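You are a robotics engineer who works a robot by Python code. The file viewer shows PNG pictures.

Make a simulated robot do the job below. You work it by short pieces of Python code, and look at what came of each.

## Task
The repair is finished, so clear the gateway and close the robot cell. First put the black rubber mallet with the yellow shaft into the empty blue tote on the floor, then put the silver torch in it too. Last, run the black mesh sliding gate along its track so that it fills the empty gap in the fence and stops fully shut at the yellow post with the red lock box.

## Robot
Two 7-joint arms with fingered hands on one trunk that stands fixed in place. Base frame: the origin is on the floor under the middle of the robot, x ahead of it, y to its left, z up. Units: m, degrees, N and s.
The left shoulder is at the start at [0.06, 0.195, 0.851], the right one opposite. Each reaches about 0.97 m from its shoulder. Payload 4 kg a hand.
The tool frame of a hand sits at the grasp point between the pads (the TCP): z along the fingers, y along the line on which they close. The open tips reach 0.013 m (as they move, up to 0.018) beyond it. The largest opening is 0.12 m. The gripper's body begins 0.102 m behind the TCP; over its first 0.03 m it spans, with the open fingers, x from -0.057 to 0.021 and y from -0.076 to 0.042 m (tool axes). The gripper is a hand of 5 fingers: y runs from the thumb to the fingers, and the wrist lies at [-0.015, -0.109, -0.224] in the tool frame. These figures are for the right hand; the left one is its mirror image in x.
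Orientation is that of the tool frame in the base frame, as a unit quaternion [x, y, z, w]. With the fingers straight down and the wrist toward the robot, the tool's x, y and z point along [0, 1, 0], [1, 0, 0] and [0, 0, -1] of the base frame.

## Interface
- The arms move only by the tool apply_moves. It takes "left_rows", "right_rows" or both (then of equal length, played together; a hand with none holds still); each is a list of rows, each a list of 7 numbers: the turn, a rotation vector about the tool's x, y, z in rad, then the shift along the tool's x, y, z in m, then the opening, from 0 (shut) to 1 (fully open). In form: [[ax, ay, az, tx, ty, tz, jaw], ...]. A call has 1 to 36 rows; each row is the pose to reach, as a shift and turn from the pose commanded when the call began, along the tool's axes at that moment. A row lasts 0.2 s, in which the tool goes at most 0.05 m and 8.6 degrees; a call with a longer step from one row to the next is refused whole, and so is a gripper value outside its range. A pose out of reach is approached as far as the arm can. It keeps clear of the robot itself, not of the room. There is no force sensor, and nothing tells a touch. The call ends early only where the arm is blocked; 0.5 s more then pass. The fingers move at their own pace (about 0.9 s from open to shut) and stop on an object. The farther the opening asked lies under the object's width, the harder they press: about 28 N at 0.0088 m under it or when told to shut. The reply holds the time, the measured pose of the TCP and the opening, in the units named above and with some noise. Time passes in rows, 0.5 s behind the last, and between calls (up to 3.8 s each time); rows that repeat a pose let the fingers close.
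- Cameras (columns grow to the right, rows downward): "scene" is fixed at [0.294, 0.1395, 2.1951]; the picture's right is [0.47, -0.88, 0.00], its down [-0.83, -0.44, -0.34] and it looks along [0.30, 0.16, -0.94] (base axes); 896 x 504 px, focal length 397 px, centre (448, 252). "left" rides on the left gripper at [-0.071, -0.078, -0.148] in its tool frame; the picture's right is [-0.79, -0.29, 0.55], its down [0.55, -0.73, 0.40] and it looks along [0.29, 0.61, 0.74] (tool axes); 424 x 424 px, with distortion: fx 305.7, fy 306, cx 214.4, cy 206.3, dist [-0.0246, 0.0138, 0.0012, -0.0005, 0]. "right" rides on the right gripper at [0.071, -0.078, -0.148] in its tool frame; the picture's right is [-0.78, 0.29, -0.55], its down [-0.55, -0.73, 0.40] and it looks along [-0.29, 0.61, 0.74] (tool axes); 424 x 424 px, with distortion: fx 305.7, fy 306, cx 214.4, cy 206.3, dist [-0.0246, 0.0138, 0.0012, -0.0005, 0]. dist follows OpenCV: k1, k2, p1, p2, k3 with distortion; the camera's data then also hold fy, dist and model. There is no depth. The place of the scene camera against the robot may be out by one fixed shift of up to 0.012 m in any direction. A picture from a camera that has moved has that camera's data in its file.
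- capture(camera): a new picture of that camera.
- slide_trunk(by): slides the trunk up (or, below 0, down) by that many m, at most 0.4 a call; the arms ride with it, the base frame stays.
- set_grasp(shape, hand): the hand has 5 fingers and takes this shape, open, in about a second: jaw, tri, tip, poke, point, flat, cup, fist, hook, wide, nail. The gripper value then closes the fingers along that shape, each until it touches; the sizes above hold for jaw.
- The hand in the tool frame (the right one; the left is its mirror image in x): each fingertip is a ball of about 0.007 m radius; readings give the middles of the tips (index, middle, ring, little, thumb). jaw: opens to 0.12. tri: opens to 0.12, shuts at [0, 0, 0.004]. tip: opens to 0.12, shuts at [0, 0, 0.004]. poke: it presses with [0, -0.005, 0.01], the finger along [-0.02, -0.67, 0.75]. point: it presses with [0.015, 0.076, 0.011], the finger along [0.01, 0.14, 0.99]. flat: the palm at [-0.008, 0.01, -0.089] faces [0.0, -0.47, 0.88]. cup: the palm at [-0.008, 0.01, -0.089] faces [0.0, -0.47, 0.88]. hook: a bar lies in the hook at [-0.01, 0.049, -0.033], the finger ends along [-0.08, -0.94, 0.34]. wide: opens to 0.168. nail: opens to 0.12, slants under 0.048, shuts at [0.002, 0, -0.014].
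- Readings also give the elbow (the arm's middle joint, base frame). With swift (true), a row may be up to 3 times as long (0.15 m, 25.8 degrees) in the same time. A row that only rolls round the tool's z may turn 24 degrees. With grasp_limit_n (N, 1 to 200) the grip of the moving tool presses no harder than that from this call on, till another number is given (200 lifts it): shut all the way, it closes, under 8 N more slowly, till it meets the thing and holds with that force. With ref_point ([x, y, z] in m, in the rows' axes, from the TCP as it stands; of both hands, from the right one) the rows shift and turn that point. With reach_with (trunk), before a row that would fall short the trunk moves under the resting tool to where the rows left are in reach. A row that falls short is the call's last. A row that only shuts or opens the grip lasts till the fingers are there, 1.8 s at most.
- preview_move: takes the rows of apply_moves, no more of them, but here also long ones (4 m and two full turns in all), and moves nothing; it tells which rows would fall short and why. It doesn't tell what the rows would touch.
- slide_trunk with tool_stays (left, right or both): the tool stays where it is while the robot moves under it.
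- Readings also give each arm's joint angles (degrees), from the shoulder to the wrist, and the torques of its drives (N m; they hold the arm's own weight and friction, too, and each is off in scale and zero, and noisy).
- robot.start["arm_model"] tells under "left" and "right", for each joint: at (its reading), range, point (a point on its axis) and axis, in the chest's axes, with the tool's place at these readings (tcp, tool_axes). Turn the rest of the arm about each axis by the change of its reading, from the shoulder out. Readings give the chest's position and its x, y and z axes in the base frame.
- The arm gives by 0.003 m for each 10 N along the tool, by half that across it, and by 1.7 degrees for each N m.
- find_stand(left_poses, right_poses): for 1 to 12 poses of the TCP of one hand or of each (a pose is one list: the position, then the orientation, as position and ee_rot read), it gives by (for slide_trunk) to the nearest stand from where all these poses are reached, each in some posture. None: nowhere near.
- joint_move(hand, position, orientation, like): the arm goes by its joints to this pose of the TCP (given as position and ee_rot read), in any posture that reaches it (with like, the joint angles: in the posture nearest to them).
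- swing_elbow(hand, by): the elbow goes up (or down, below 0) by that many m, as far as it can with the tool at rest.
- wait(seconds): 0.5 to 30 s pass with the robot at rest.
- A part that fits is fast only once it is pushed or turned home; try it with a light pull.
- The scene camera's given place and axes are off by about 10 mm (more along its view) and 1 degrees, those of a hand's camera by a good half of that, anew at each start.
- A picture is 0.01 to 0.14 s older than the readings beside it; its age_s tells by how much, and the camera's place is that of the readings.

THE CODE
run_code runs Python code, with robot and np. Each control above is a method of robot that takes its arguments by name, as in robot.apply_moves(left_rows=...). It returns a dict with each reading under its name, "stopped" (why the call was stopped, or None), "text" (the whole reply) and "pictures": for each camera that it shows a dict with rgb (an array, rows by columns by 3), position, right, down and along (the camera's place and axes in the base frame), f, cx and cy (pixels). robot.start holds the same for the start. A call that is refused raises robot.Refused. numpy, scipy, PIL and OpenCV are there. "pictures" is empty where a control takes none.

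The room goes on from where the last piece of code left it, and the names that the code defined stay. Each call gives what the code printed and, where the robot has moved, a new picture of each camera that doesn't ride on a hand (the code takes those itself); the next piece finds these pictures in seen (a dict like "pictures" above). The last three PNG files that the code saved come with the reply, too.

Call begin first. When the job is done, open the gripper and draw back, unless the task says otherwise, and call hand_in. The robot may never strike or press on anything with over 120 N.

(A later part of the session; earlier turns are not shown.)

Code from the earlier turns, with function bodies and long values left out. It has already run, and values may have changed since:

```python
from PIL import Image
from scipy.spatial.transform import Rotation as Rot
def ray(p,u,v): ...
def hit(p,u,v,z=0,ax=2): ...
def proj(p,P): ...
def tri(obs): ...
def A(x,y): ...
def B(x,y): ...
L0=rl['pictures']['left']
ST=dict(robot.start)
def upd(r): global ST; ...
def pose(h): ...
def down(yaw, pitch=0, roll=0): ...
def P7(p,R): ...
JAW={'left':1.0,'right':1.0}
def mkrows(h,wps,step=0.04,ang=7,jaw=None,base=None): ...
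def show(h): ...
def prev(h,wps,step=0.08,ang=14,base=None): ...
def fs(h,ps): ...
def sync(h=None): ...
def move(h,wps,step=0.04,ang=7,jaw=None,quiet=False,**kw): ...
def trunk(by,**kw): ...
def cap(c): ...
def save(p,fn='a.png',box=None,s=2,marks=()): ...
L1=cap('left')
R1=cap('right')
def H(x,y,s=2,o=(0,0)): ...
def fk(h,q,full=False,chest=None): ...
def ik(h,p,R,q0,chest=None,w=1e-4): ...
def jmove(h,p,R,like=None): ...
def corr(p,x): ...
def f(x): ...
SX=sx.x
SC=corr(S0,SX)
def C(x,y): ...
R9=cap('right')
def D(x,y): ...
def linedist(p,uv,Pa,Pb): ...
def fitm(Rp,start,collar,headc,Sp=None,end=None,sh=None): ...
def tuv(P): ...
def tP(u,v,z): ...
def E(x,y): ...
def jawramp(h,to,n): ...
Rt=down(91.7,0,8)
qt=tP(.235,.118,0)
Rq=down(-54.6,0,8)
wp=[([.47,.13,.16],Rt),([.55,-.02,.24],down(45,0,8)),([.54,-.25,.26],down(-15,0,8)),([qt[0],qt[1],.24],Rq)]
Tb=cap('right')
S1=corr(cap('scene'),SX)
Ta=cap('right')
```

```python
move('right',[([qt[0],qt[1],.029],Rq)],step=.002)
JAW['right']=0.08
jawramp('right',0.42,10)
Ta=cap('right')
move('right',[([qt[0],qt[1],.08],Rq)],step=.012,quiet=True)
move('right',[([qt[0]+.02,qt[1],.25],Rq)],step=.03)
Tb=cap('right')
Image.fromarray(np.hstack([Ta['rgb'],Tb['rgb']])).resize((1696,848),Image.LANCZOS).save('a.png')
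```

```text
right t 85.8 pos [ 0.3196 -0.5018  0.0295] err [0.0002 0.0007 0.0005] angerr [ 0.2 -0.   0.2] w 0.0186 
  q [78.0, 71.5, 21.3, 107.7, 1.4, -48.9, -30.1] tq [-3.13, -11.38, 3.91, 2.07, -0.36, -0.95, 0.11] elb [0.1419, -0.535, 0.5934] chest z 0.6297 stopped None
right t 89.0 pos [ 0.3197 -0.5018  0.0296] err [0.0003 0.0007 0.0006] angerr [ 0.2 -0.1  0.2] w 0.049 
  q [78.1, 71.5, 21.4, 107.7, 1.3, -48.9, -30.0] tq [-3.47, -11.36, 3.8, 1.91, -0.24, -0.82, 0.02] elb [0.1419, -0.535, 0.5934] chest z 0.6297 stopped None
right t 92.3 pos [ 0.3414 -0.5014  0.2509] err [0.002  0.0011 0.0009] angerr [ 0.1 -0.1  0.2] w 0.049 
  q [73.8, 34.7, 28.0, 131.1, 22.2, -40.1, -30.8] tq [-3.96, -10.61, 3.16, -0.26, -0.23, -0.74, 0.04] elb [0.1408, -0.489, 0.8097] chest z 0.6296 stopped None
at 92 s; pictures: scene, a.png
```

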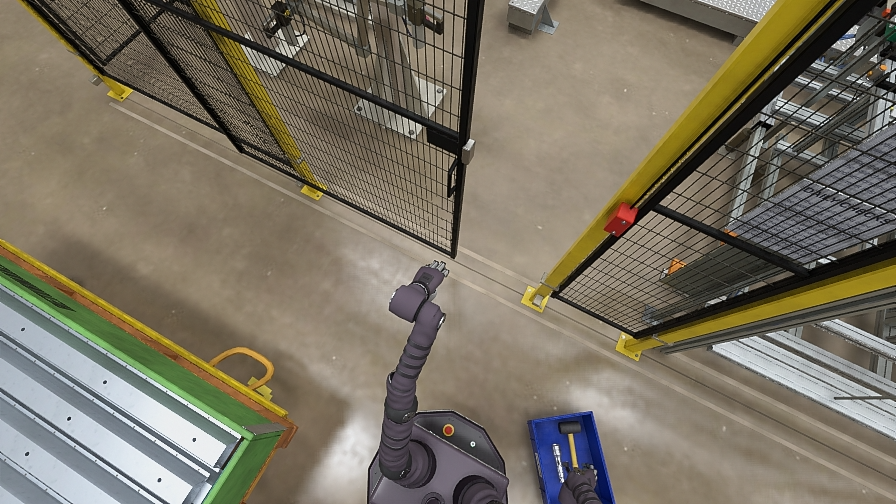

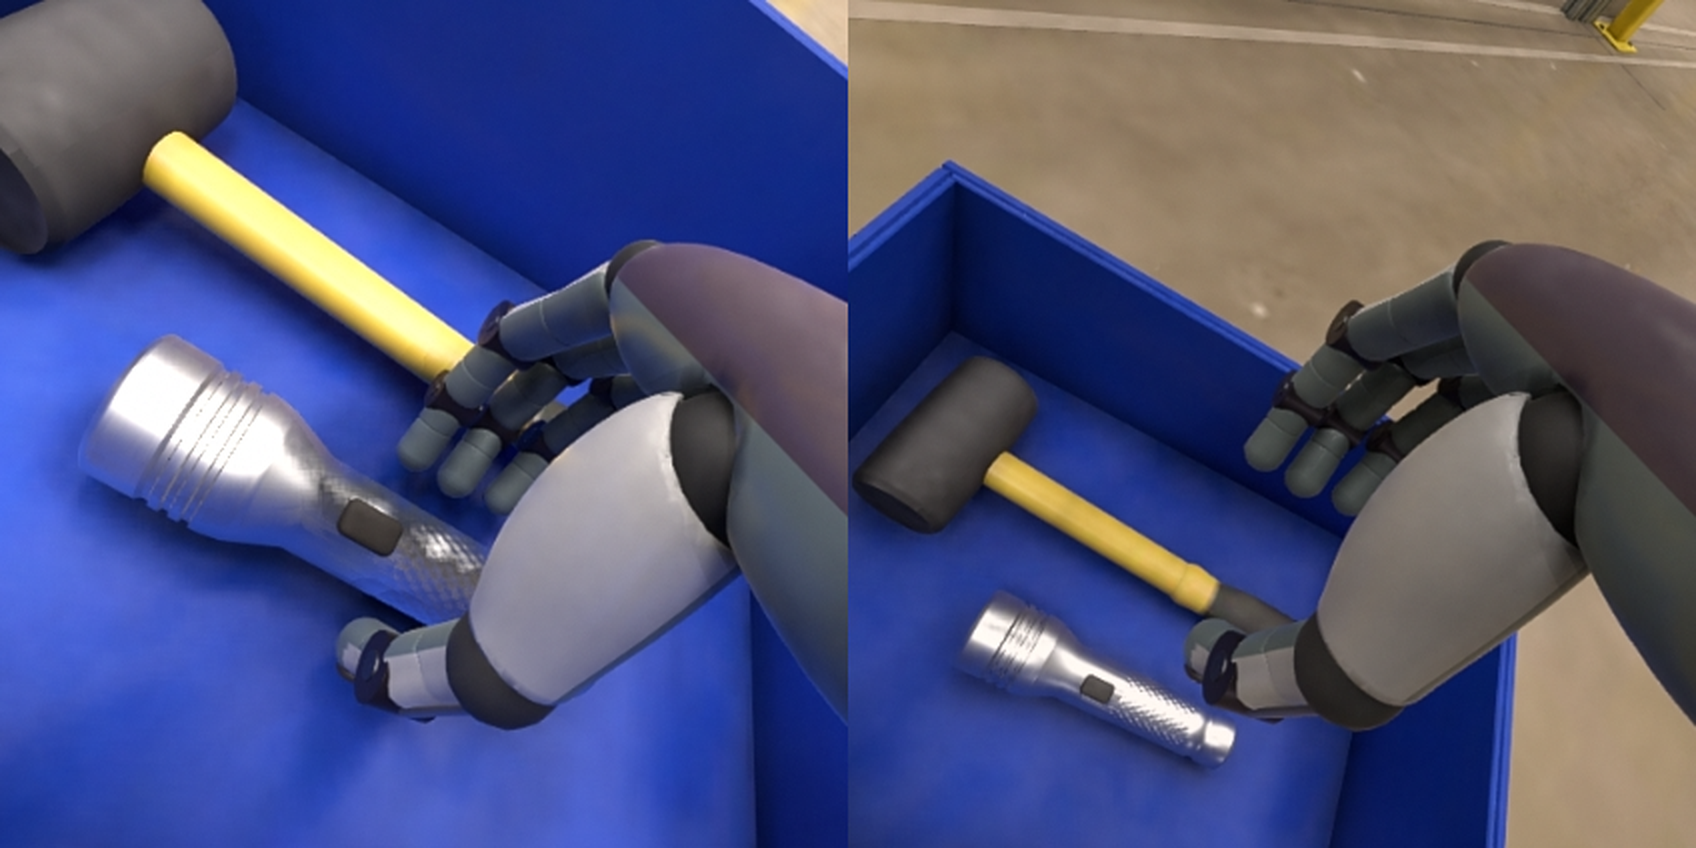

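```python
move('right',[([.5,-.42,.38],down(-20)),([.6,-.3,.5],down(0,-30))],step=.04,ang=6,jaw=1.0,grasp_limit_n=200)
trunk(0.27)
show('left');show('right')
def fwd(h,yaw=0,pitch=0):
    # fingers forward, thumb toward the middle, index on top
    M=np.array([[0,0,-1],[0,1,0],[1,0,0]],float).T if h=='left' else np.array([[0,0,1],[0,-1,0],[1,0,0]],float).T
    return Rot.from_euler('z',yaw,degrees=True)*Rot.from_euler('y',pitch,degrees=True)*Rot.from_matrix(M)
for x in (.89,.91,.93): print(x,hit(SC,*B(280,370),x,0),hit(SC,*B(276,465),x,0),hit(SC,*B(355,255),x+.04,0),hit(SC,*B(985,530),x+.05,0))
print(tri([(SC,*B(276,465)),(L1,*H(188,247))]))
print(tri([(SC,*B(345,338)),(L0,*H(252,234))]))
print(tri([(SC,*B(297,712)),(L0,*H(603,528)),(L1,*H(562,492))]))
prev('left',[([.6,.42,1.05],fwd('left',-20))])
```

```text
right t 95.7 pos [ 0.5999 -0.3007  0.5008] err [-0.0001 -0.0007  0.0008] angerr [ 0.1 -0.1  0. ] w 0.1194 
  q [51.3, 17.4, 47.0, 131.2, 12.5, -33.5, -42.9] tq [-4.9, -8.26, 4.48, -3.57, -0.71, -1.12, 0.09] elb [0.1631, -0.3877, 0.9113] chest z 0.6295 stopped None
chest [0.0015, 0.0001, 0.9006] [-0.323, 0.267] None
left t 99.2 pos [0.5754 0.3154 1.2517] err [0. 0. 0.] angerr [0. 0. 0.] w 0.1198 
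  q [-14.8, 26.4, 9.9, 21.4, -33.7, 99.0, 0.1] tq [-4.33, -17.15, 2.11, -4.24, -0.99, -1.03, -0.06] elb [0.243, 0.2465, 1.2] chest z 0.9006 stopped None
right t 99.2 pos [ 0.599  -0.3003  0.7711] err [0. 0. 0.] angerr [0. 0. 0.] w 0.1194 
  q [52.0, 17.5, 47.7, 131.4, 12.5, -33.6, -43.2] tq [-4.9, -8.97, 4.86, -3.78, -0.69, -1.06, 0.13] elb [0.1618, -0.3887, 1.1783] chest z 0.9006 stopped None
0.89 [0.89   0.4233 1.1641] [0.89   0.4245 1.0184] [0.93   0.3873 1.2802] [ 0.94   -0.0742  1.2656]
0.91 [0.91   0.4331 1.1298] [0.91   0.4343 0.9793] [0.95   0.3953 1.2516] [ 0.96   -0.0805  1.237 ]
0.93 [0.93   0.4429 1.0955] [0.93   0.4441 0.9401] [0.97   0.4034 1.2231] [ 0.98   -0.0867  1.2084]
(array([0.9289, 0.4473, 0.9394]), [array([-0.9, -0. ]), array([ 1.3, -1.8])])
(array([0.967 , 0.4148, 1.1139]), [array([-3.1, -0.4]), array([ 3.8, -4.7])])
(array([1.0131, 0.4528, 0.0986]), [array([-1.9,  0.5]), array([-0. , -2.6]), array([0.8, 0.1])])
every row is in reach
left fingertips at the last pose, as now bent (base frame): [[0.627, 0.481, 1.057], [0.627, 0.481, 1.04], [0.623, 0.484, 1.023], [0.606, 0.491, 1.008], [0.579, 0.356, 1.051]]
at 99 s; pictures: scene
```

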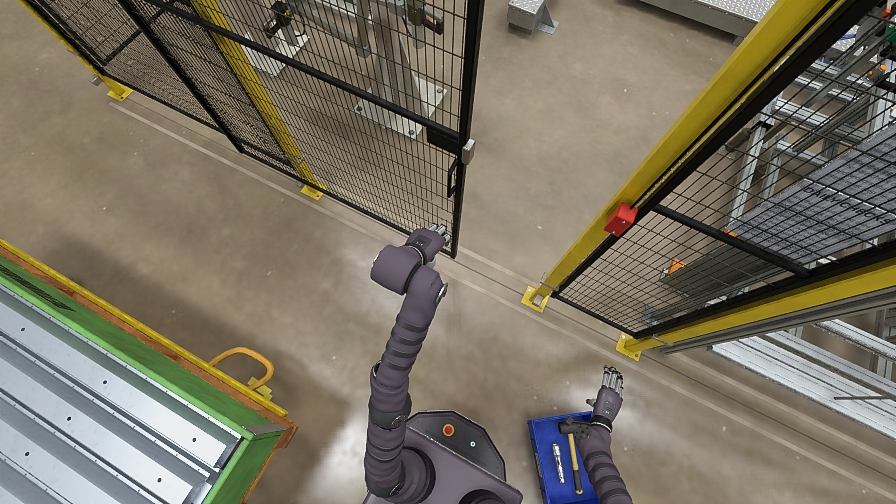

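```python
print(ST['left_joint angles'])
for yaw in (0,-15,-30):
    print(yaw,fs('left',[P7([.93,y,1.03],fwd('left',yaw)) for y in(.45,.3,.15,0.0,-.03)]))
    q=ST['left_joint angles']
    for p in ([.68,.40,1.03],[.93,.45,1.03],[.93,.2,1.03],[.93,-.02,1.03]):
        q,e=ik('left',np.array(p),fwd('left',yaw),q);print('  ',p,q,e,fk('left',q,True)[2][3])
prev('left',[([.68,.40,1.05],fwd('left',-15)),([.93,.45,1.03],None),([.93,-.02,1.03],None)]);
```

```text
[-14.8, 26.4, 9.9, 21.4, -33.7, 99.0, 0.1]
0 None
   [0.68, 0.4, 1.03] [ -5.2  11.2  -6.4 112.1  42.5 -55.3  39.6] 0.0 [0.1649 0.3056 1.2207]
   [0.93, 0.45, 1.03] [  7.7  51.8   4.   39.9  61.8 -32.8   6. ] 0.0 [0.3576 0.2945 1.0651]
   [0.93, 0.2, 1.03] [-12.   57.2   5.5  43.8  62.7 -55.6   5.8] 0.0 [0.3686 0.1841 1.0745]
   [0.93, -0.02, 1.03] [-22.3  93.7 145.   20.8 -61.3 -66.9 -26. ] 0.0089 [0.3788 0.0526 0.9615]
-15 0.1
   [0.68, 0.4, 1.03] [  4.9   7.7  -2.6 116.1  19.7 -42.9  55.2] 0.0 [0.1438 0.321  1.2212]
   [0.93, 0.45, 1.03] [  1.8  51.2 -19.   43.6  44.6 -12.   41.2] 0.0 [0.3562 0.2811 1.075 ]
   [0.93, 0.2, 1.03] [-17.2  50.8 -14.   54.8  62.9 -33.9  21.3] 0.0 [0.3454 0.1872 1.1106]
   [0.93, -0.02, 1.03] [-27.   68.6  -3.4  30.   75.4 -48.6  -0.4] 0.0 [0.3654 0.0828 1.0414]
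-30 0.1
   [0.68, 0.4, 1.03] [  4.    9.3 -29.5 106.6 135.1  38.9 -65.8] 0.0 [0.1475 0.3352 1.2142]
   [0.93, 0.45, 1.03] [  6.3  57.1 -43.8  29.5 106.2  21.2   2.3] 0.0 [0.3657 0.3088 1.0388]
   [0.93, 0.2, 1.03] [-33.7  65.6 -80.5  61.2 150.6  19.8 -15.2] 0.0 [0.3495 0.103  1.0833]
   [0.93, -0.02, 1.03] [-45.9  75.9 -81.   50.8 157.2  -2.5 -13.8] 0.0 [0.3254 0.0149 1.0518]
every row is in reach
left fingertips at the last pose, as now bent (base frame): [[0.952, 0.043, 1.037], [0.952, 0.043, 1.02], [0.947, 0.046, 1.003], [0.93, 0.051, 0.988], [0.914, -0.085, 1.031]]
at 99 s; pictures: scene
```

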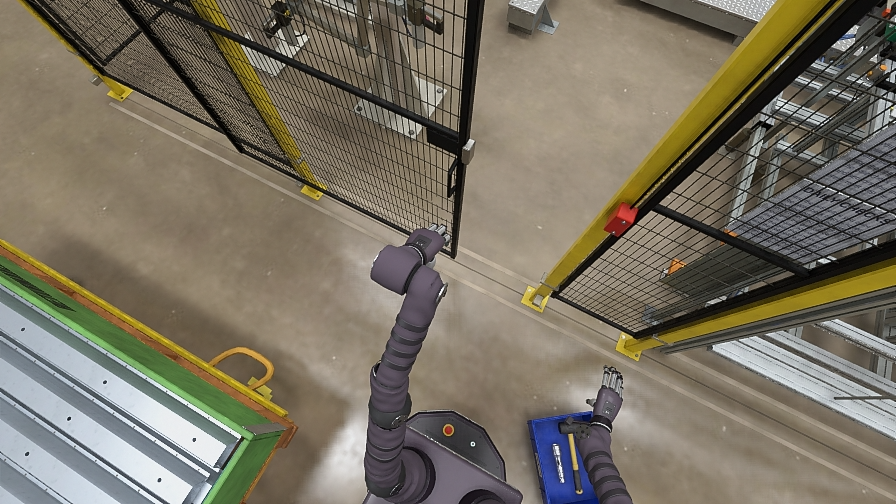

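```python
move('left',[([.66,.38,1.10],fwd('left',-30,10))],step=.04,ang=6)
Ga=cap('left');save(Ga,'a.png')
```

```text
left t 104.0 pos [0.6596 0.3801 1.1012] err [-0.0004  0.0001  0.0012] angerr [ 0.1 -0.   0.1] w 0.1198 
  q [6.8, -3.6, -0.9, 109.6, 10.4, -11.3, 53.9] tq [-2.5, -13.92, 5.55, -8.45, -1.27, -1.55, -0.08] elb [0.0754, 0.3192, 1.2331] chest z 0.9004 stopped None
at 104 s; pictures: scene, a.png
```

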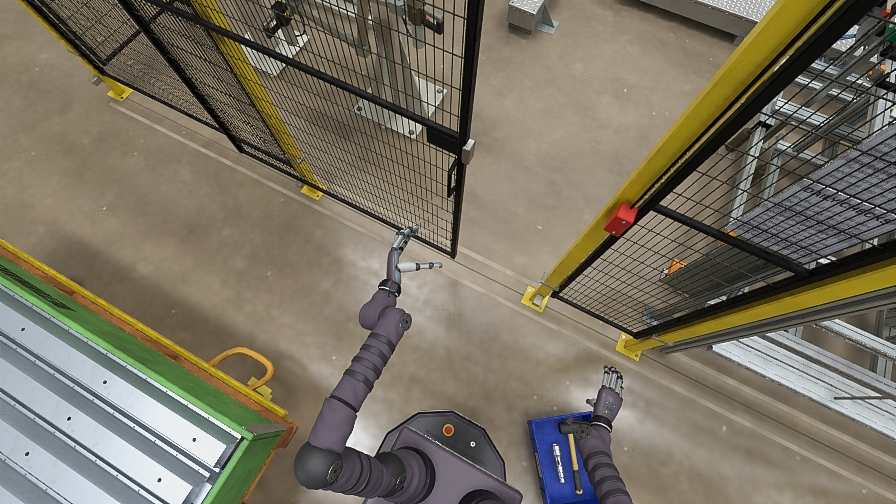

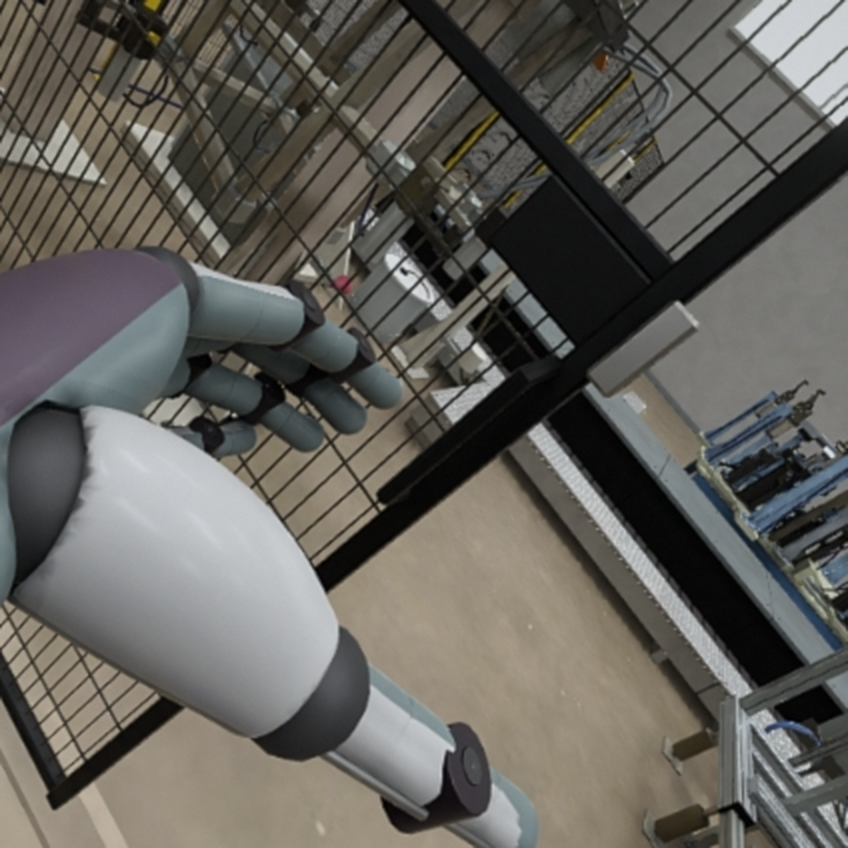

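```python
def bright(a,g=0.5): return (255*(a/255.)**g).astype(np.uint8)
trunk(0.08)
move('left',[([.76,.27,1.07],fwd('left',-10,0))],step=.04,ang=6)
Gb=cap('left')
move('left',[([.79,.47,1.03],fwd('left',-35,0))],step=.04,ang=6)
Gc=cap('left')
Image.fromarray(bright(np.hstack([Gb['rgb'],Gc['rgb']]))).resize((1696,848),Image.LANCZOS).save('a.png')
Image.fromarray(bright(Ga['rgb'])).resize((848,848),Image.LANCZOS).save('b.png')
```

```text
chest [0.0014, -0.0006, 0.9807] [-0.403, 0.187] None
left t 107.2 pos [0.7606 0.2684 1.0717] err [ 0.0006 -0.0016  0.0017] angerr [-0.  -0.2  0.1] w 0.1198 
  q [2.1, 25.4, 13.1, 104.2, 39.3, -60.6, 37.1] tq [-5.06, -23.03, 6.07, -6.97, -1.88, -0.96, -0.1] elb [0.2448, 0.2969, 1.2665] chest z 0.9808 stopped None
left t 109.0 pos [0.789  0.47   1.0292] err [-0.001   0.     -0.0008] angerr [-0.  -0.2 -0.2] w 0.1198 
  q [36.9, 32.6, 16.4, 91.8, -37.2, -36.9, 92.2] tq [-4.2, -29.16, 7.33, -6.93, -0.98, -1.84, -0.05] elb [0.2409, 0.4037, 1.1998] chest z 0.9808 stopped None
at 109 s; pictures: scene, a.png, b.png
```

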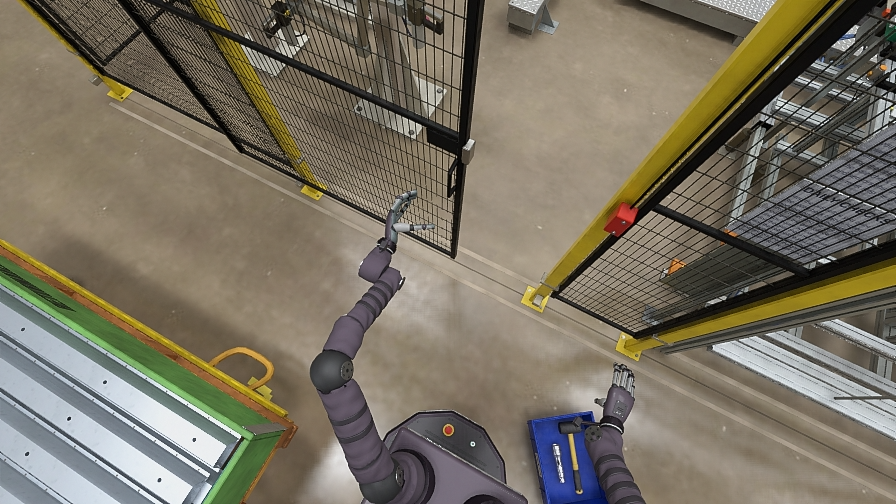

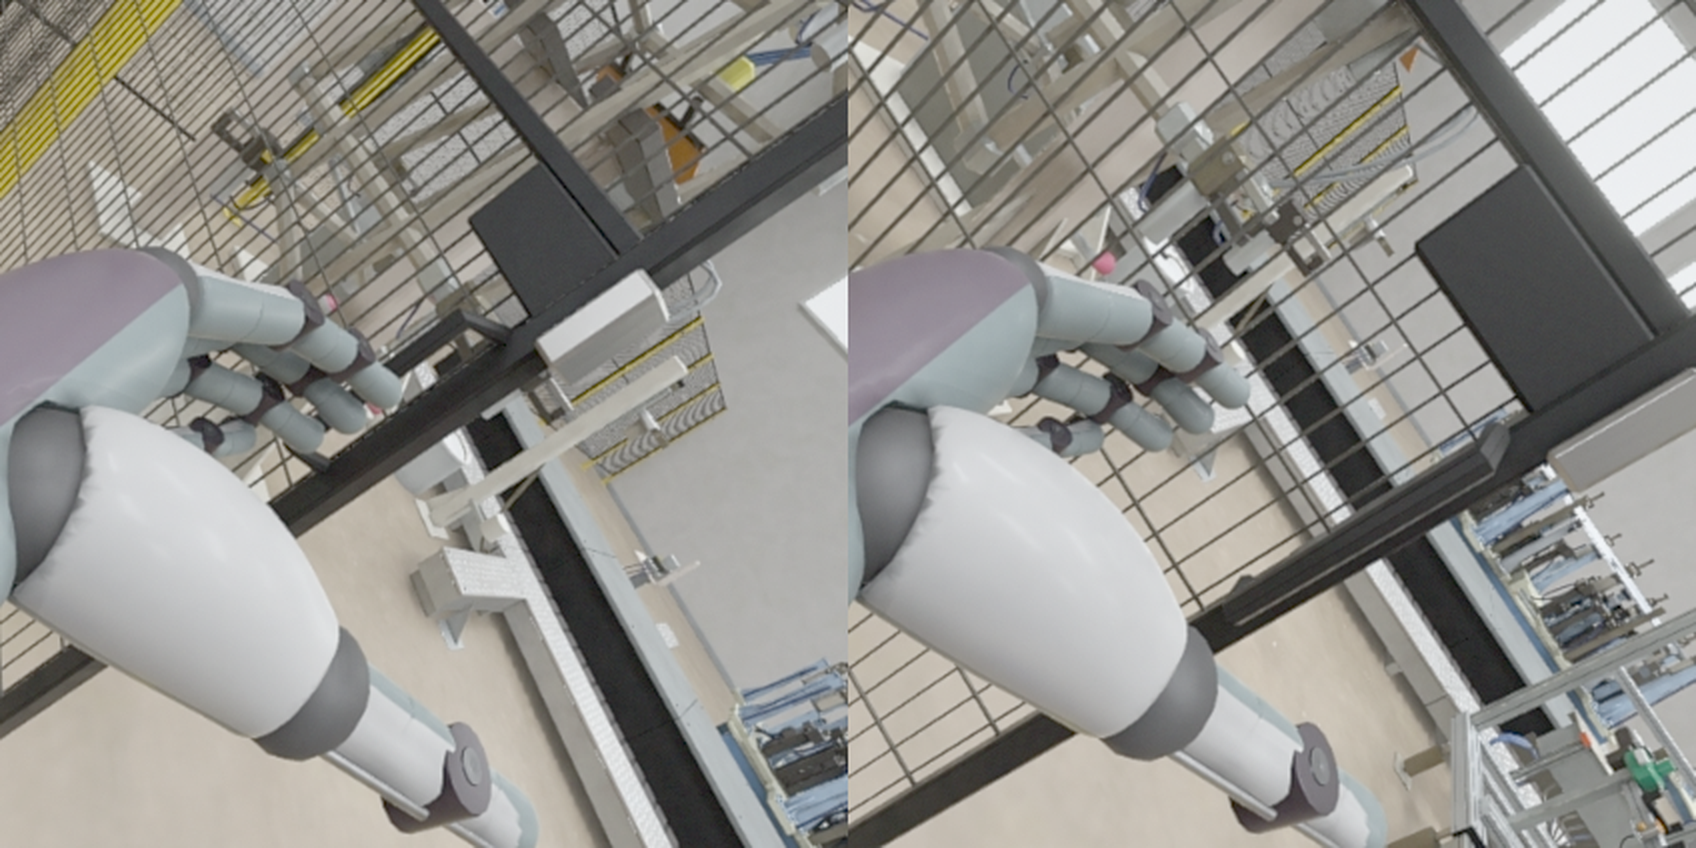

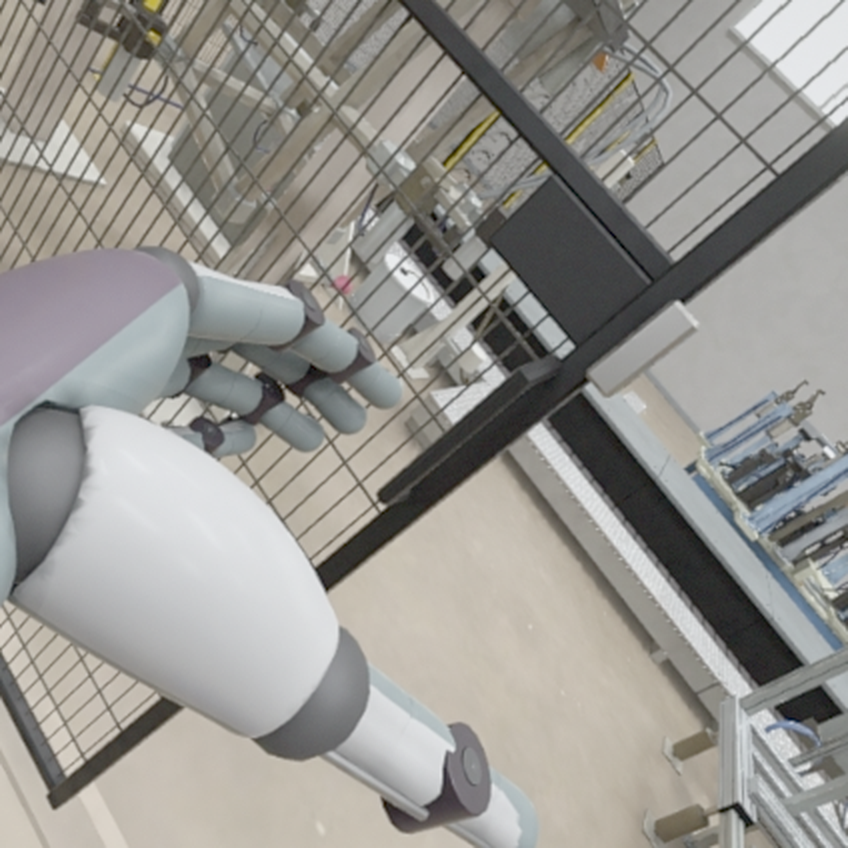

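```python
def crop(p,box,s,g=.45): return np.array(Image.fromarray(bright(p['rgb'],g)).crop(box).resize(((box[2]-box[0])*s,(box[3]-box[1])*s),Image.BICUBIC))
Image.fromarray(np.hstack([crop(Ga,(175,150,315,270),6),crop(Gb,(135,135,275,255),6)])).save('a.png')
Image.fromarray(crop(Gc,(170,180,370,330),6)).save('b.png')
print('plate corner',tri([(Ga,*H(490,240)),(Gb,*H(470,217)),(Gc,*H(1417-848,246))]))
print('plate/frame',tri([(Ga,*H(577,346)),(Gb,*H(530,316)),(Gc,*H(1531-848,410))]))
print('handle top',tri([(Ga,*H(524,376)),(Gb,*H(462,317)),(Gc,*H(1490-848,460))]))
print('handle bot',tri([(Ga,*H(383,499)),(L1,*H(186,246)),(Gc,*H(1229-848,614))]))
print('tongue bot',tri([(Ga,*H(587,374)),(Gb,*H(537,343)),(Gc,*H(1549-848,457))]))
print('tongue bot2',tri([(Ga,*H(607,396)),(Gb,*H(551,365)),(Gc,*H(1575-848,490))]))
print('tongue top',tri([(Ga,*H(677,301)),(Gb,*H(640,270))]))
```

```text
plate corner (array([0.9656, 0.5487, 1.1149]), [array([ 0.2, -0.2]), array([-0.2,  0. ]), array([-0.1,  0.2])])
plate/frame (array([0.9637, 0.4422, 1.1139]), [array([-0.7, -0.7]), array([ 0.7, -0. ]), array([-0. ,  1.2])])
handle top (array([0.9131, 0.4408, 1.083 ]), [array([0.8, 0.1]), array([ 0.8, -1.3]), array([-2.3,  1.4])])
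handle bot (array([0.901 , 0.4406, 0.943 ]), [array([ 1.1, -2.9]), array([4.3, 5.2]), array([5.9, 0. ])])
tongue bot (array([0.9576, 0.4191, 1.1081]), [array([0.2, 0. ]), array([ 0. , -0.2]), array([-0.4,  0.1])])
tongue bot2 (array([0.9555, 0.3983, 1.109 ]), [array([-0.4, -0.2]), array([ 0.6, -0.2]), array([-0.3,  0.6])])
tongue top (array([0.9567, 0.4192, 1.186 ]), [array([-0.3,  0.1]), array([ 0.3, -0.1])])
at 109 s; pictures: a.png, b.png
```

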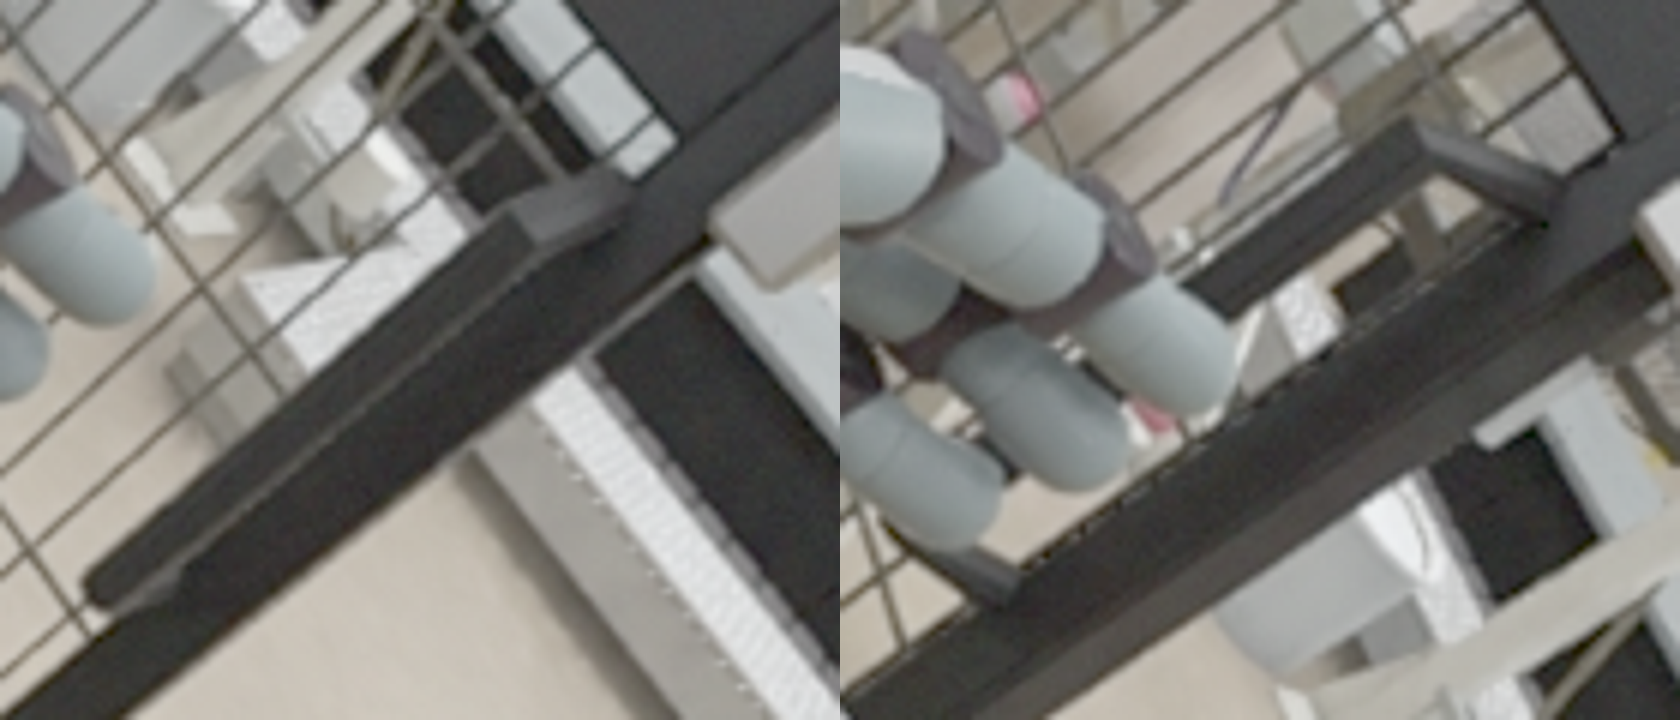

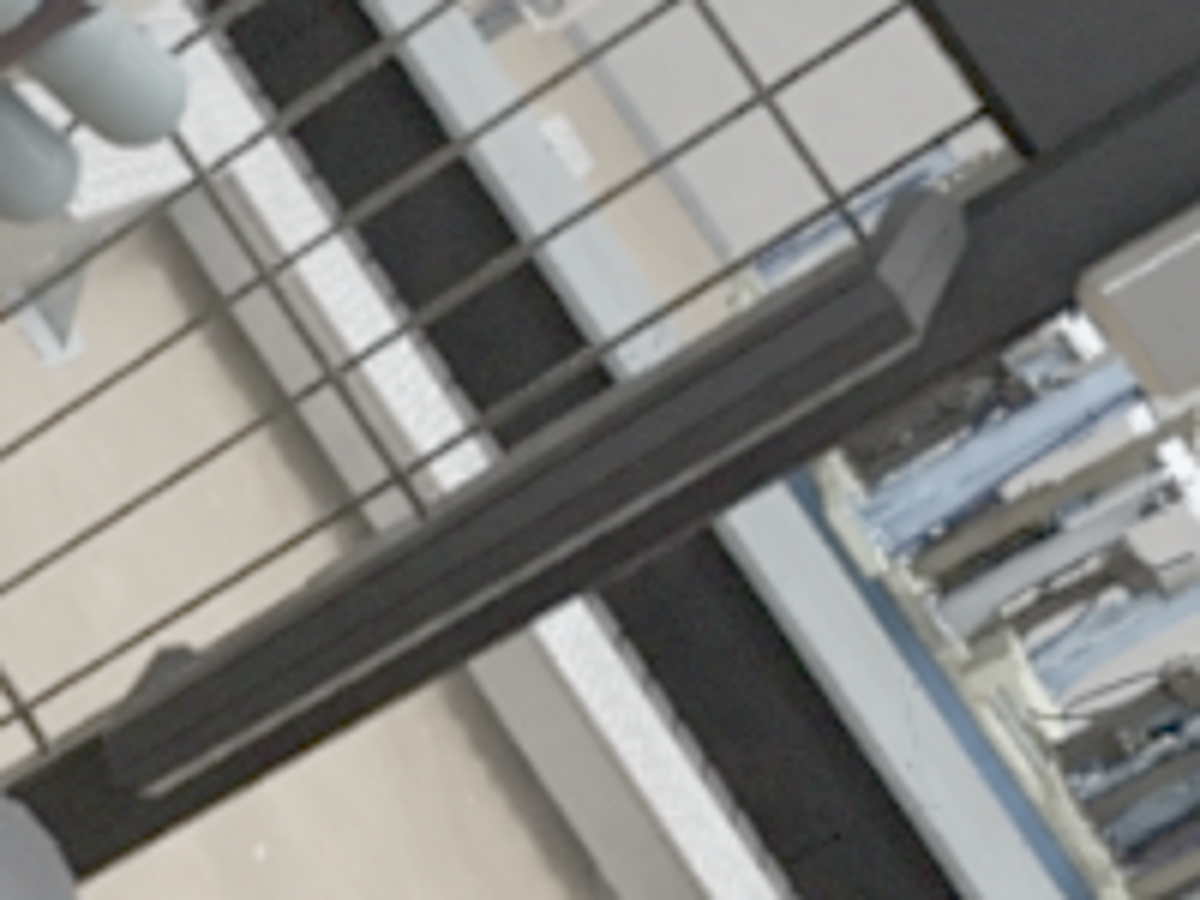

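```python
def F6(x,y,o): return H(x,y,6,o)
print('bar top -y corner',tri([(Ga,*F6(533,247,(175,150))),(Gb,*F6(1422-840,150,(135,135))),(Gc,*F6(917,338,(170,180)))]))
print('bar top +y corner',tri([(Ga,*F6(510,208,(175,150))),(Gb,*F6(1408-840,120,(135,135))),(Gc,*F6(877,272,(170,180)))]))
print('bar bot -y corner',tri([(Ga,*F6(103,608,(175,150))),(Gc,*F6(142,797,(170,180)))]))
print('floor line',[hit(R1,*H(*uv),0) for uv in((231,0),(455,280))],[hit(R9,*H(*uv),0) for uv in((64,102),(460,210))],[hit(L1,*H(*uv),0) for uv in((370,633),(790,381))])
print('mid rail',[hit(Gb,*H(*uv),1.2) for uv in((412,0),(620,252))])
print('gate bottom rail',[hit(L0,*H(*uv),.2) for uv in((600,529),(372,660))],[hit(SC,*uv,.2) for uv in((454,258),(241,152))])
# right camera look-at
pr,Rr=pose('right');c=cap('right')
CR=Rr.inv()*Rot.from_matrix(np.array([c['right'],c['down'],c['along']]).T);CP=Rr.inv().apply(c['position']-pr)
def lookat(cp,tg,roll):
    a=np.array(tg)-cp;a/=np.linalg.norm(a);r=np.cross(a,[0,0,1]);r/=np.linalg.norm(r);d=np.cross(a,r)
    Rc=Rot.from_matrix(np.array([r,d,a]).T)*Rot.from_euler('z',roll,degrees=True)*Rot.from_euler('yx',[15,-12],degrees=True)
    Rt_=Rc*CR.inv();return np.array(cp)-Rt_.apply(CP),Rt_
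for roll in range(-180,180,30):
    p,R=lookat(np.array([.58,-.17,1.18]),[.97,-.04,1.13],roll)
    print(roll,p,ik('right',p,R,[30,10,20,110,0,0,-30]),R.apply([0,0,1]))
```

```text
bar top -y corner (array([0.9102, 0.4359, 1.0826]), [array([0.4, 0.1]), array([ 0.3, -0.6]), array([-1.1,  0.5])])
bar top +y corner (array([0.9139, 0.4469, 1.0829]), [array([0.3, 0.2]), array([ 0.5, -0.7]), array([-1.3,  0.6])])
bar bot -y corner (array([0.9053, 0.4365, 0.9344]), [array([-0.1,  0.1]), array([ 0.1, -0.1])])
floor line [array([1.0315, 0.4584, 0.    ]), array([ 1.026 ,  0.0043, -0.    ])] [array([ 1.0291, -0.1384,  0.    ]), array([ 1.0331, -0.5633,  0.    ])] [array([1.0132, 1.0086, 0.    ]), array([1.0177, 0.0159, 0.    ])]
mid rail [array([1.1503, 1.1061, 1.2   ]), array([1.0982, 0.5263, 1.2   ])]
gate bottom rail [array([0.9636, 0.4469, 0.2   ]), array([0.963 , 1.0337, 0.2   ])] [array([0.9839, 0.4279, 0.2   ]), array([0.9923, 1.861 , 0.2   ])]
-180 [ 0.7245 -0.0764  1.2355] (array([ -79.7,   33.8,  -68.6,  109.2,  -11.7,  -27.2, -124.4]), 0.0) [ 0.8791 -0.0633  0.4725]
-150 [ 0.7395 -0.1171  1.2469] (array([ -75.3,   26.6,  -62.8,  102.2,   -6.6,  -17.2, -106.4]), 0.0) [ 0.9264 -0.2988  0.2293]
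-120 [ 0.7518 -0.1586  1.2352] (array([-65.6,  20.8, -53.6,  96.3,  -2.9,  -9.5, -86.9]), 0.0) [ 0.915  -0.391  -0.0997]
-90 [ 0.7582 -0.1899  1.2036] (array([-48.7,  16.3, -37.7,  93.1,  -1.3,  -4.6, -65.5]), 0.0) [ 0.8479 -0.3154 -0.4262]
-60 [ 0.7569 -0.2024  1.1606] (array([-23.1,  13.8, -12.5,  93. ,   0.2,  -2.5, -44.2]), 0.0) [ 0.7431 -0.092  -0.6628]
-30 [ 0.7482 -0.1929  1.1176] (array([  5.7,  14.3,  16.7,  95.1,   5.6,  -2.6, -26.5]), 0.0) [ 0.6287  0.2191 -0.7461]
0 [ 0.7345 -0.1639  1.0862] (array([ 27.3,  17.6,  40.1,  98.8,  13.9,  -5. , -11.5]), 0.0) [ 0.5353  0.5347 -0.6538]
30 [ 0.7195 -0.1232  1.0748] (array([ 39.9,  22.9,  56.3, 103.3,  21.5,  -9.9,   4.7]), 0.0) [ 0.488   0.7702 -0.4106]
60 [ 0.7071 -0.0817  1.0865] (array([ 45.8,  29.5,  68.2, 107.1,  28.9, -16.9,  21.1]), 0.0) [ 0.4994  0.8625 -0.0817]
90 [ 0.7008 -0.0505  1.118 ] (array([ 47. ,  36.9,  77.8, 108.9,  35.8, -25.3,  38. ]), 0.0) [0.5665 0.7868 0.2449]
120 [ 0.7021 -0.0379  1.1611] (array([ 45.1,  43.4,  85.4, 107.8,  41.4, -33.6,  56.7]), 0.0) [0.6713 0.5635 0.4815]
150 [ 0.7108 -0.0474  1.2041] (array([  43.4,   44.9,   74.7,  115.7, -162. ,   39.7,  -71.4]), 0.0) [0.7857 0.2523 0.5648]
at 109 s; pictures: none, as the robot has not moved
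```

```python
p,R=lookat(np.array([.60,-.30,1.28]),[.97,-.02,1.13],-10)
print(p,ik('right',p,R,ST['right_joint angles']))
prev('right',[(p,R)])
move('right',[(p,R)],step=.04,ang=6)
Ka=cap('right');save(Ka,'a.png')
Rg=fwd('left',-18)
gh=np.array([.921,.439,1.022])
move('left',[(gh-Rg.apply([0,0,.07]),Rg)],step=.02,ang=4,jaw=0.5)
Gd=cap('left');Gd2=dict(Gd);Gd2['rgb']=bright(Gd['rgb']);save(Gd2,'b.png',marks=[[.91,.441,z] for z in(.94,1.0,1.03,1.08)])
prev('left',[(gh,Rg),(gh+[0,-.47,0],Rg),(gh+[0,-.5,0],Rg)]);
```

```text
[ 0.7376 -0.2655  1.1678] (array([ 34.5,  29.2,  52.5,  59.8,  -2.9,  47.2, -19.9]), 0.0)
every row is in reach
right fingertips at the last pose, as now bent (base frame): [[0.795, -0.241, 1.195], [0.802, -0.256, 1.189], [0.808, -0.271, 1.187], [0.809, -0.293, 1.195], [0.681, -0.281, 1.137]]
right t 111.4 pos [ 0.7373 -0.2661  1.1669] err [-0.0003 -0.0006 -0.0009] angerr [-0.1  0.2  0.3] w 0.1194 
  q [39.0, 30.5, 60.8, 61.8, -9.7, 46.9, -16.4] tq [-6.09, -12.66, 6.11, -3.77, -0.1, -1.27, 0.02] elb [0.2317, -0.388, 1.2232] chest z 0.9804 stopped None
left t 112.9 pos [0.853  0.4588 1.0226] err [-0.0014 -0.0018  0.0006] angerr [ 0.1 -0.2 -0.3] w 0.0589 
  q [18.3, 39.3, 5.9, 78.9, 5.8, -35.1, 62.1] tq [-6.63, -30.79, 4.98, -7.58, -1.39, -1.55, -0.15] elb [0.3012, 0.3494, 1.1873] chest z 0.9805 stopped None
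every row is in reach
left fingertips at the last pose, as now bent (base frame): [[0.935, -0.03, 1.029], [0.935, -0.029, 1.012], [0.931, -0.026, 0.996], [0.918, -0.019, 0.981], [0.912, -0.096, 1.023]]
at 113 s; pictures: scene, a.png, b.png
```

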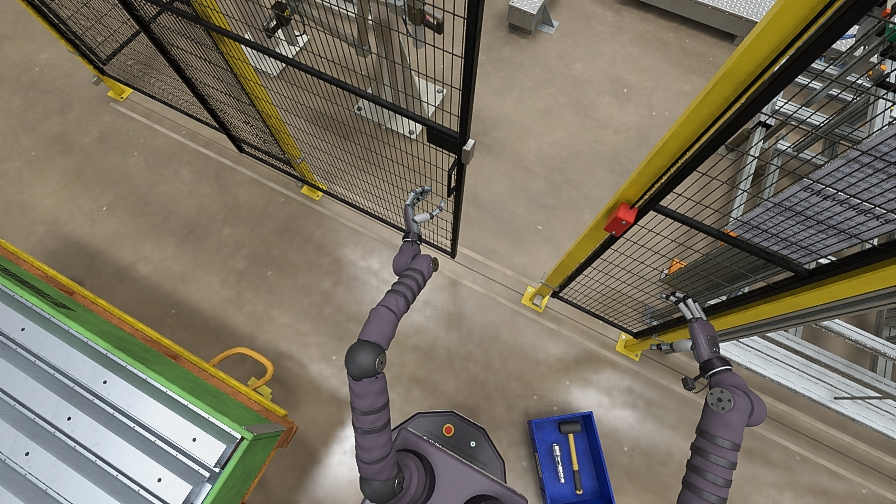

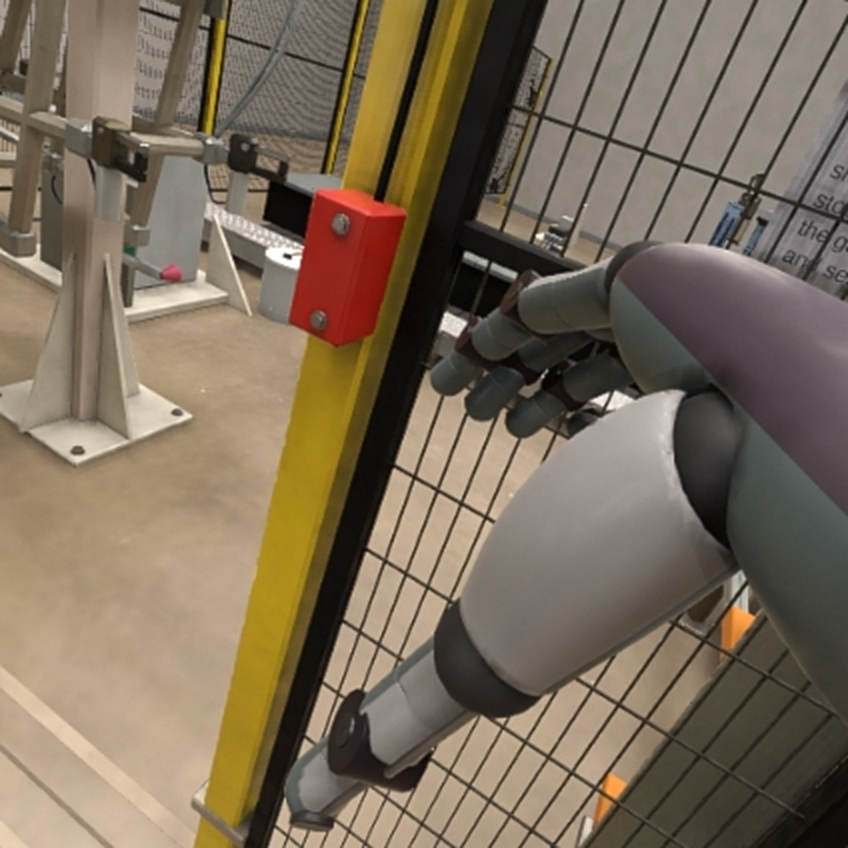

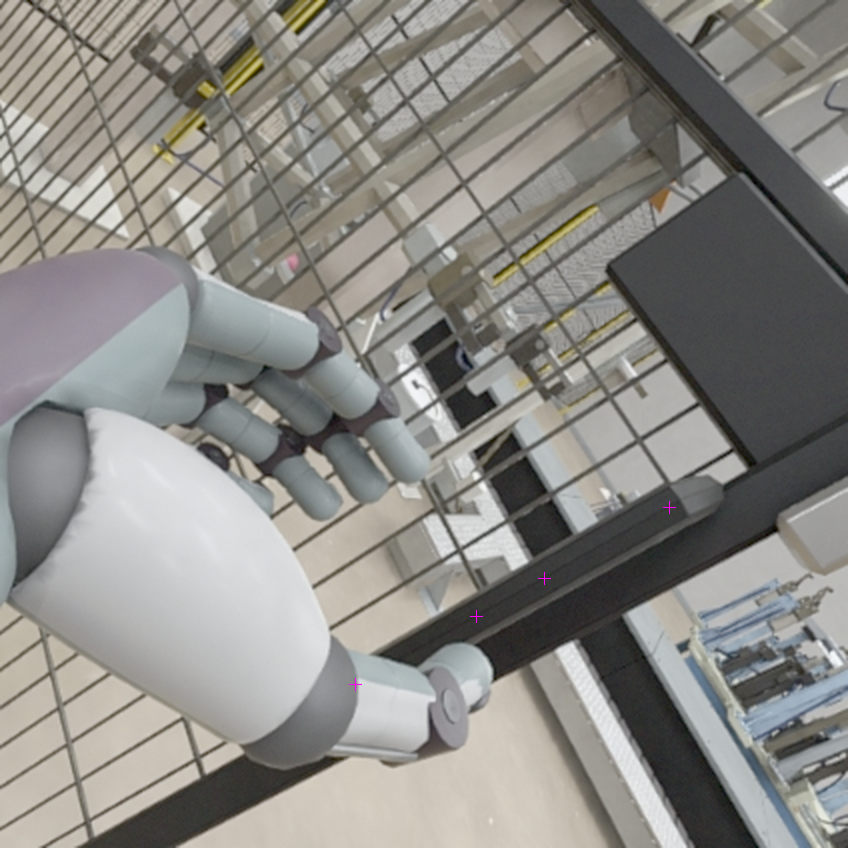

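```python
pk,Rk=p,R
print(hit(Ka,*H(840,200),1.03,0),hit(SC,800,200,1.03,0))
p,R=lookat(np.array([.52,-.36,1.36]),[1.03,-.48,1.36],-10)
prev('right',[(p,R)])
move('right',[(p,R)],step=.04,ang=6)
Kb=cap('right');save(Kb,'a.png',s=3)
```

```text
[ 1.03   -0.3454  1.3013] [ 1.03   -0.3686  1.4362]
every row is in reach
right fingertips at the last pose, as now bent (base frame): [[0.706, -0.476, 1.338], [0.701, -0.491, 1.332], [0.694, -0.505, 1.328], [0.676, -0.52, 1.332], [0.625, -0.418, 1.247]]
right t 116.5 pos [ 0.6624 -0.45    1.2906] err [ 0.0006  0.0004 -0.0028] angerr [-0.2  0.1 -0.3] w 0.1194 
  q [82.1, -9.2, 67.4, 93.8, -31.6, -0.6, 44.1] tq [-4.32, -4.67, 2.64, -7.23, -0.88, -1.35, 0.02] elb [0.0886, -0.2687, 1.3268] chest z 0.9804 stopped None
at 116 s; pictures: scene, a.png
```

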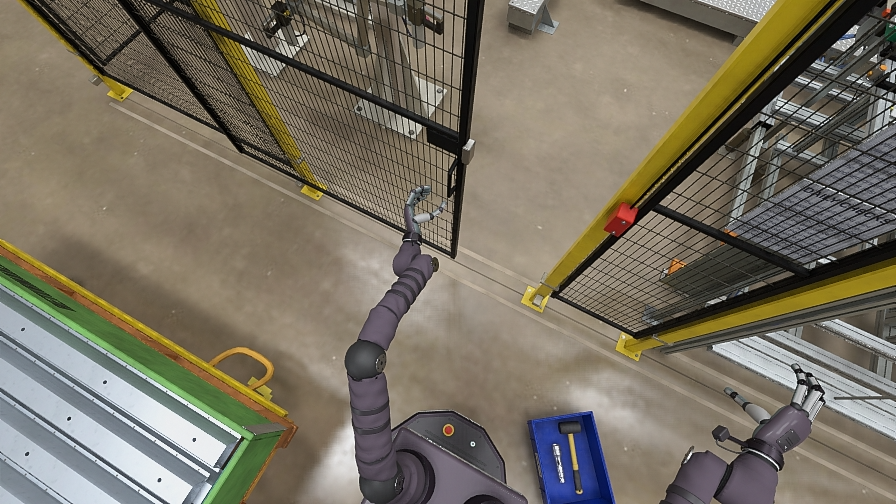

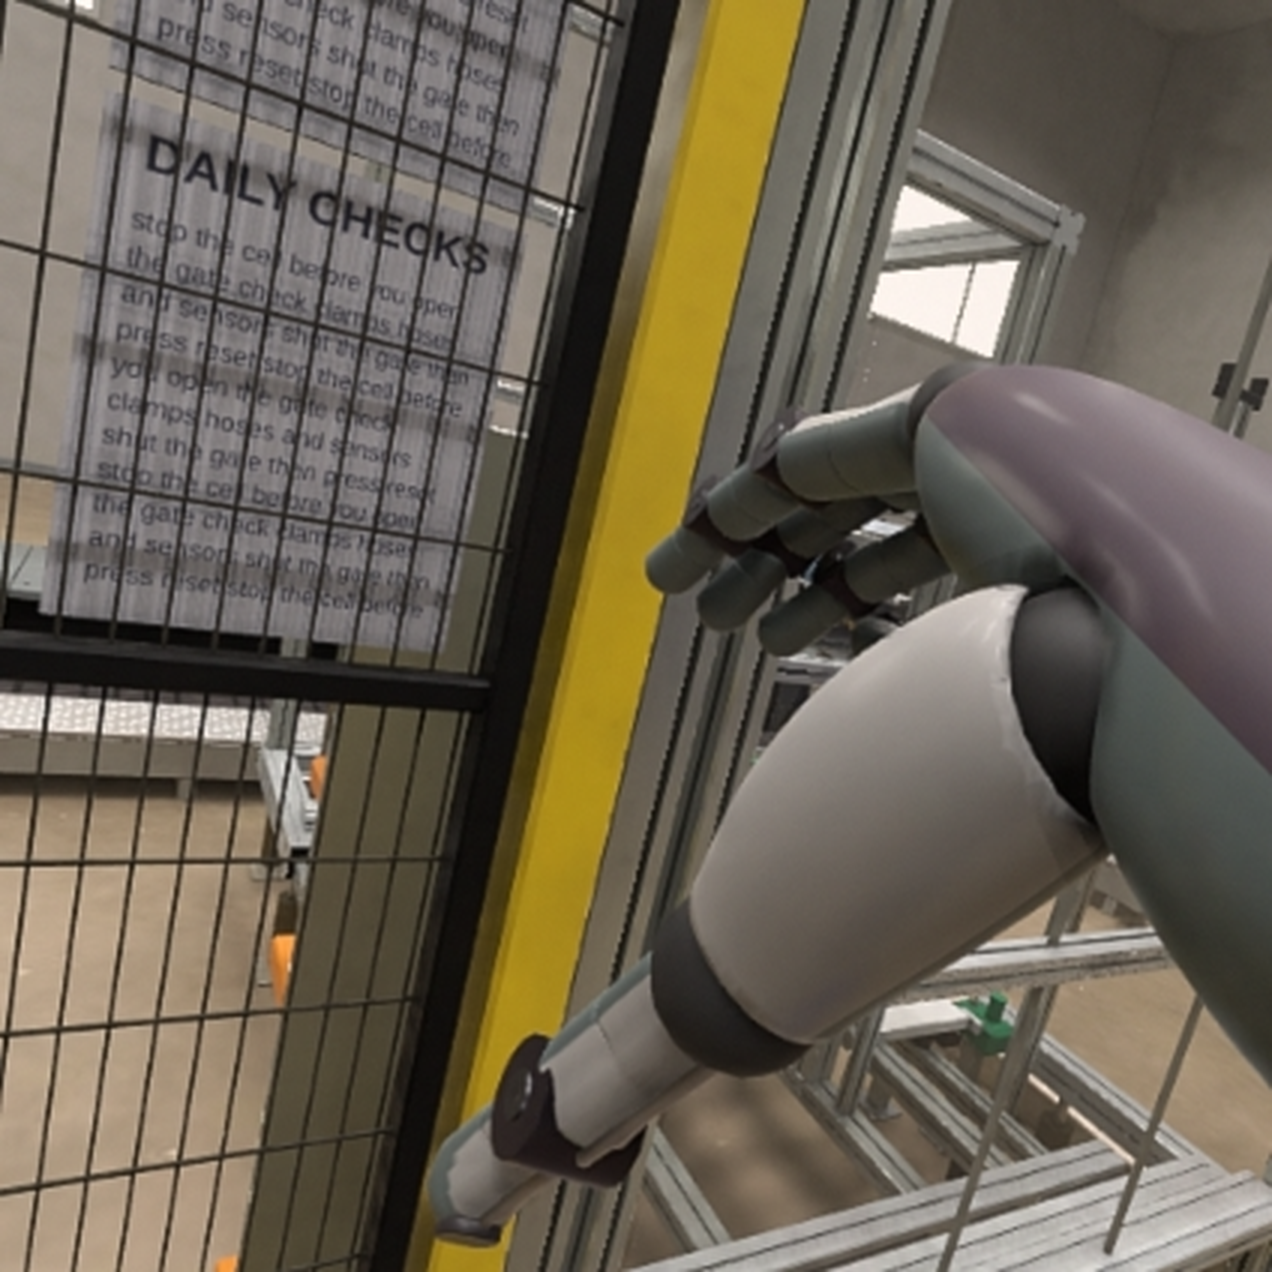

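```python
p,R=lookat(np.array([.62,-.13,1.40]),[.97,-.04,1.15],-10)
print(p)
prev('right',[(p,R)])
move('right',[(p,R)],step=.04,ang=6)
Kc=cap('right');save(Kc,'a.png')
```

```text
[ 0.7236 -0.1607  1.255 ]
every row is in reach
right fingertips at the last pose, as now bent (base frame): [[0.791, -0.159, 1.263], [0.79, -0.175, 1.259], [0.789, -0.192, 1.258], [0.785, -0.212, 1.269], [0.659, -0.154, 1.241]]
right t 119.4 pos [ 0.7252 -0.1592  1.2555] err [0.0016 0.0015 0.0005] angerr [-0.3  0.1 -0.3] w 0.1194 
  q [14.8, 35.2, 69.6, 56.3, -67.7, 70.6, 41.0] tq [-7.2, -11.78, 5.14, -2.52, -1.09, -1.14, 0.02] elb [0.2775, -0.309, 1.2381] chest z 0.9804 stopped None
at 119 s; pictures: scene, a.png
```

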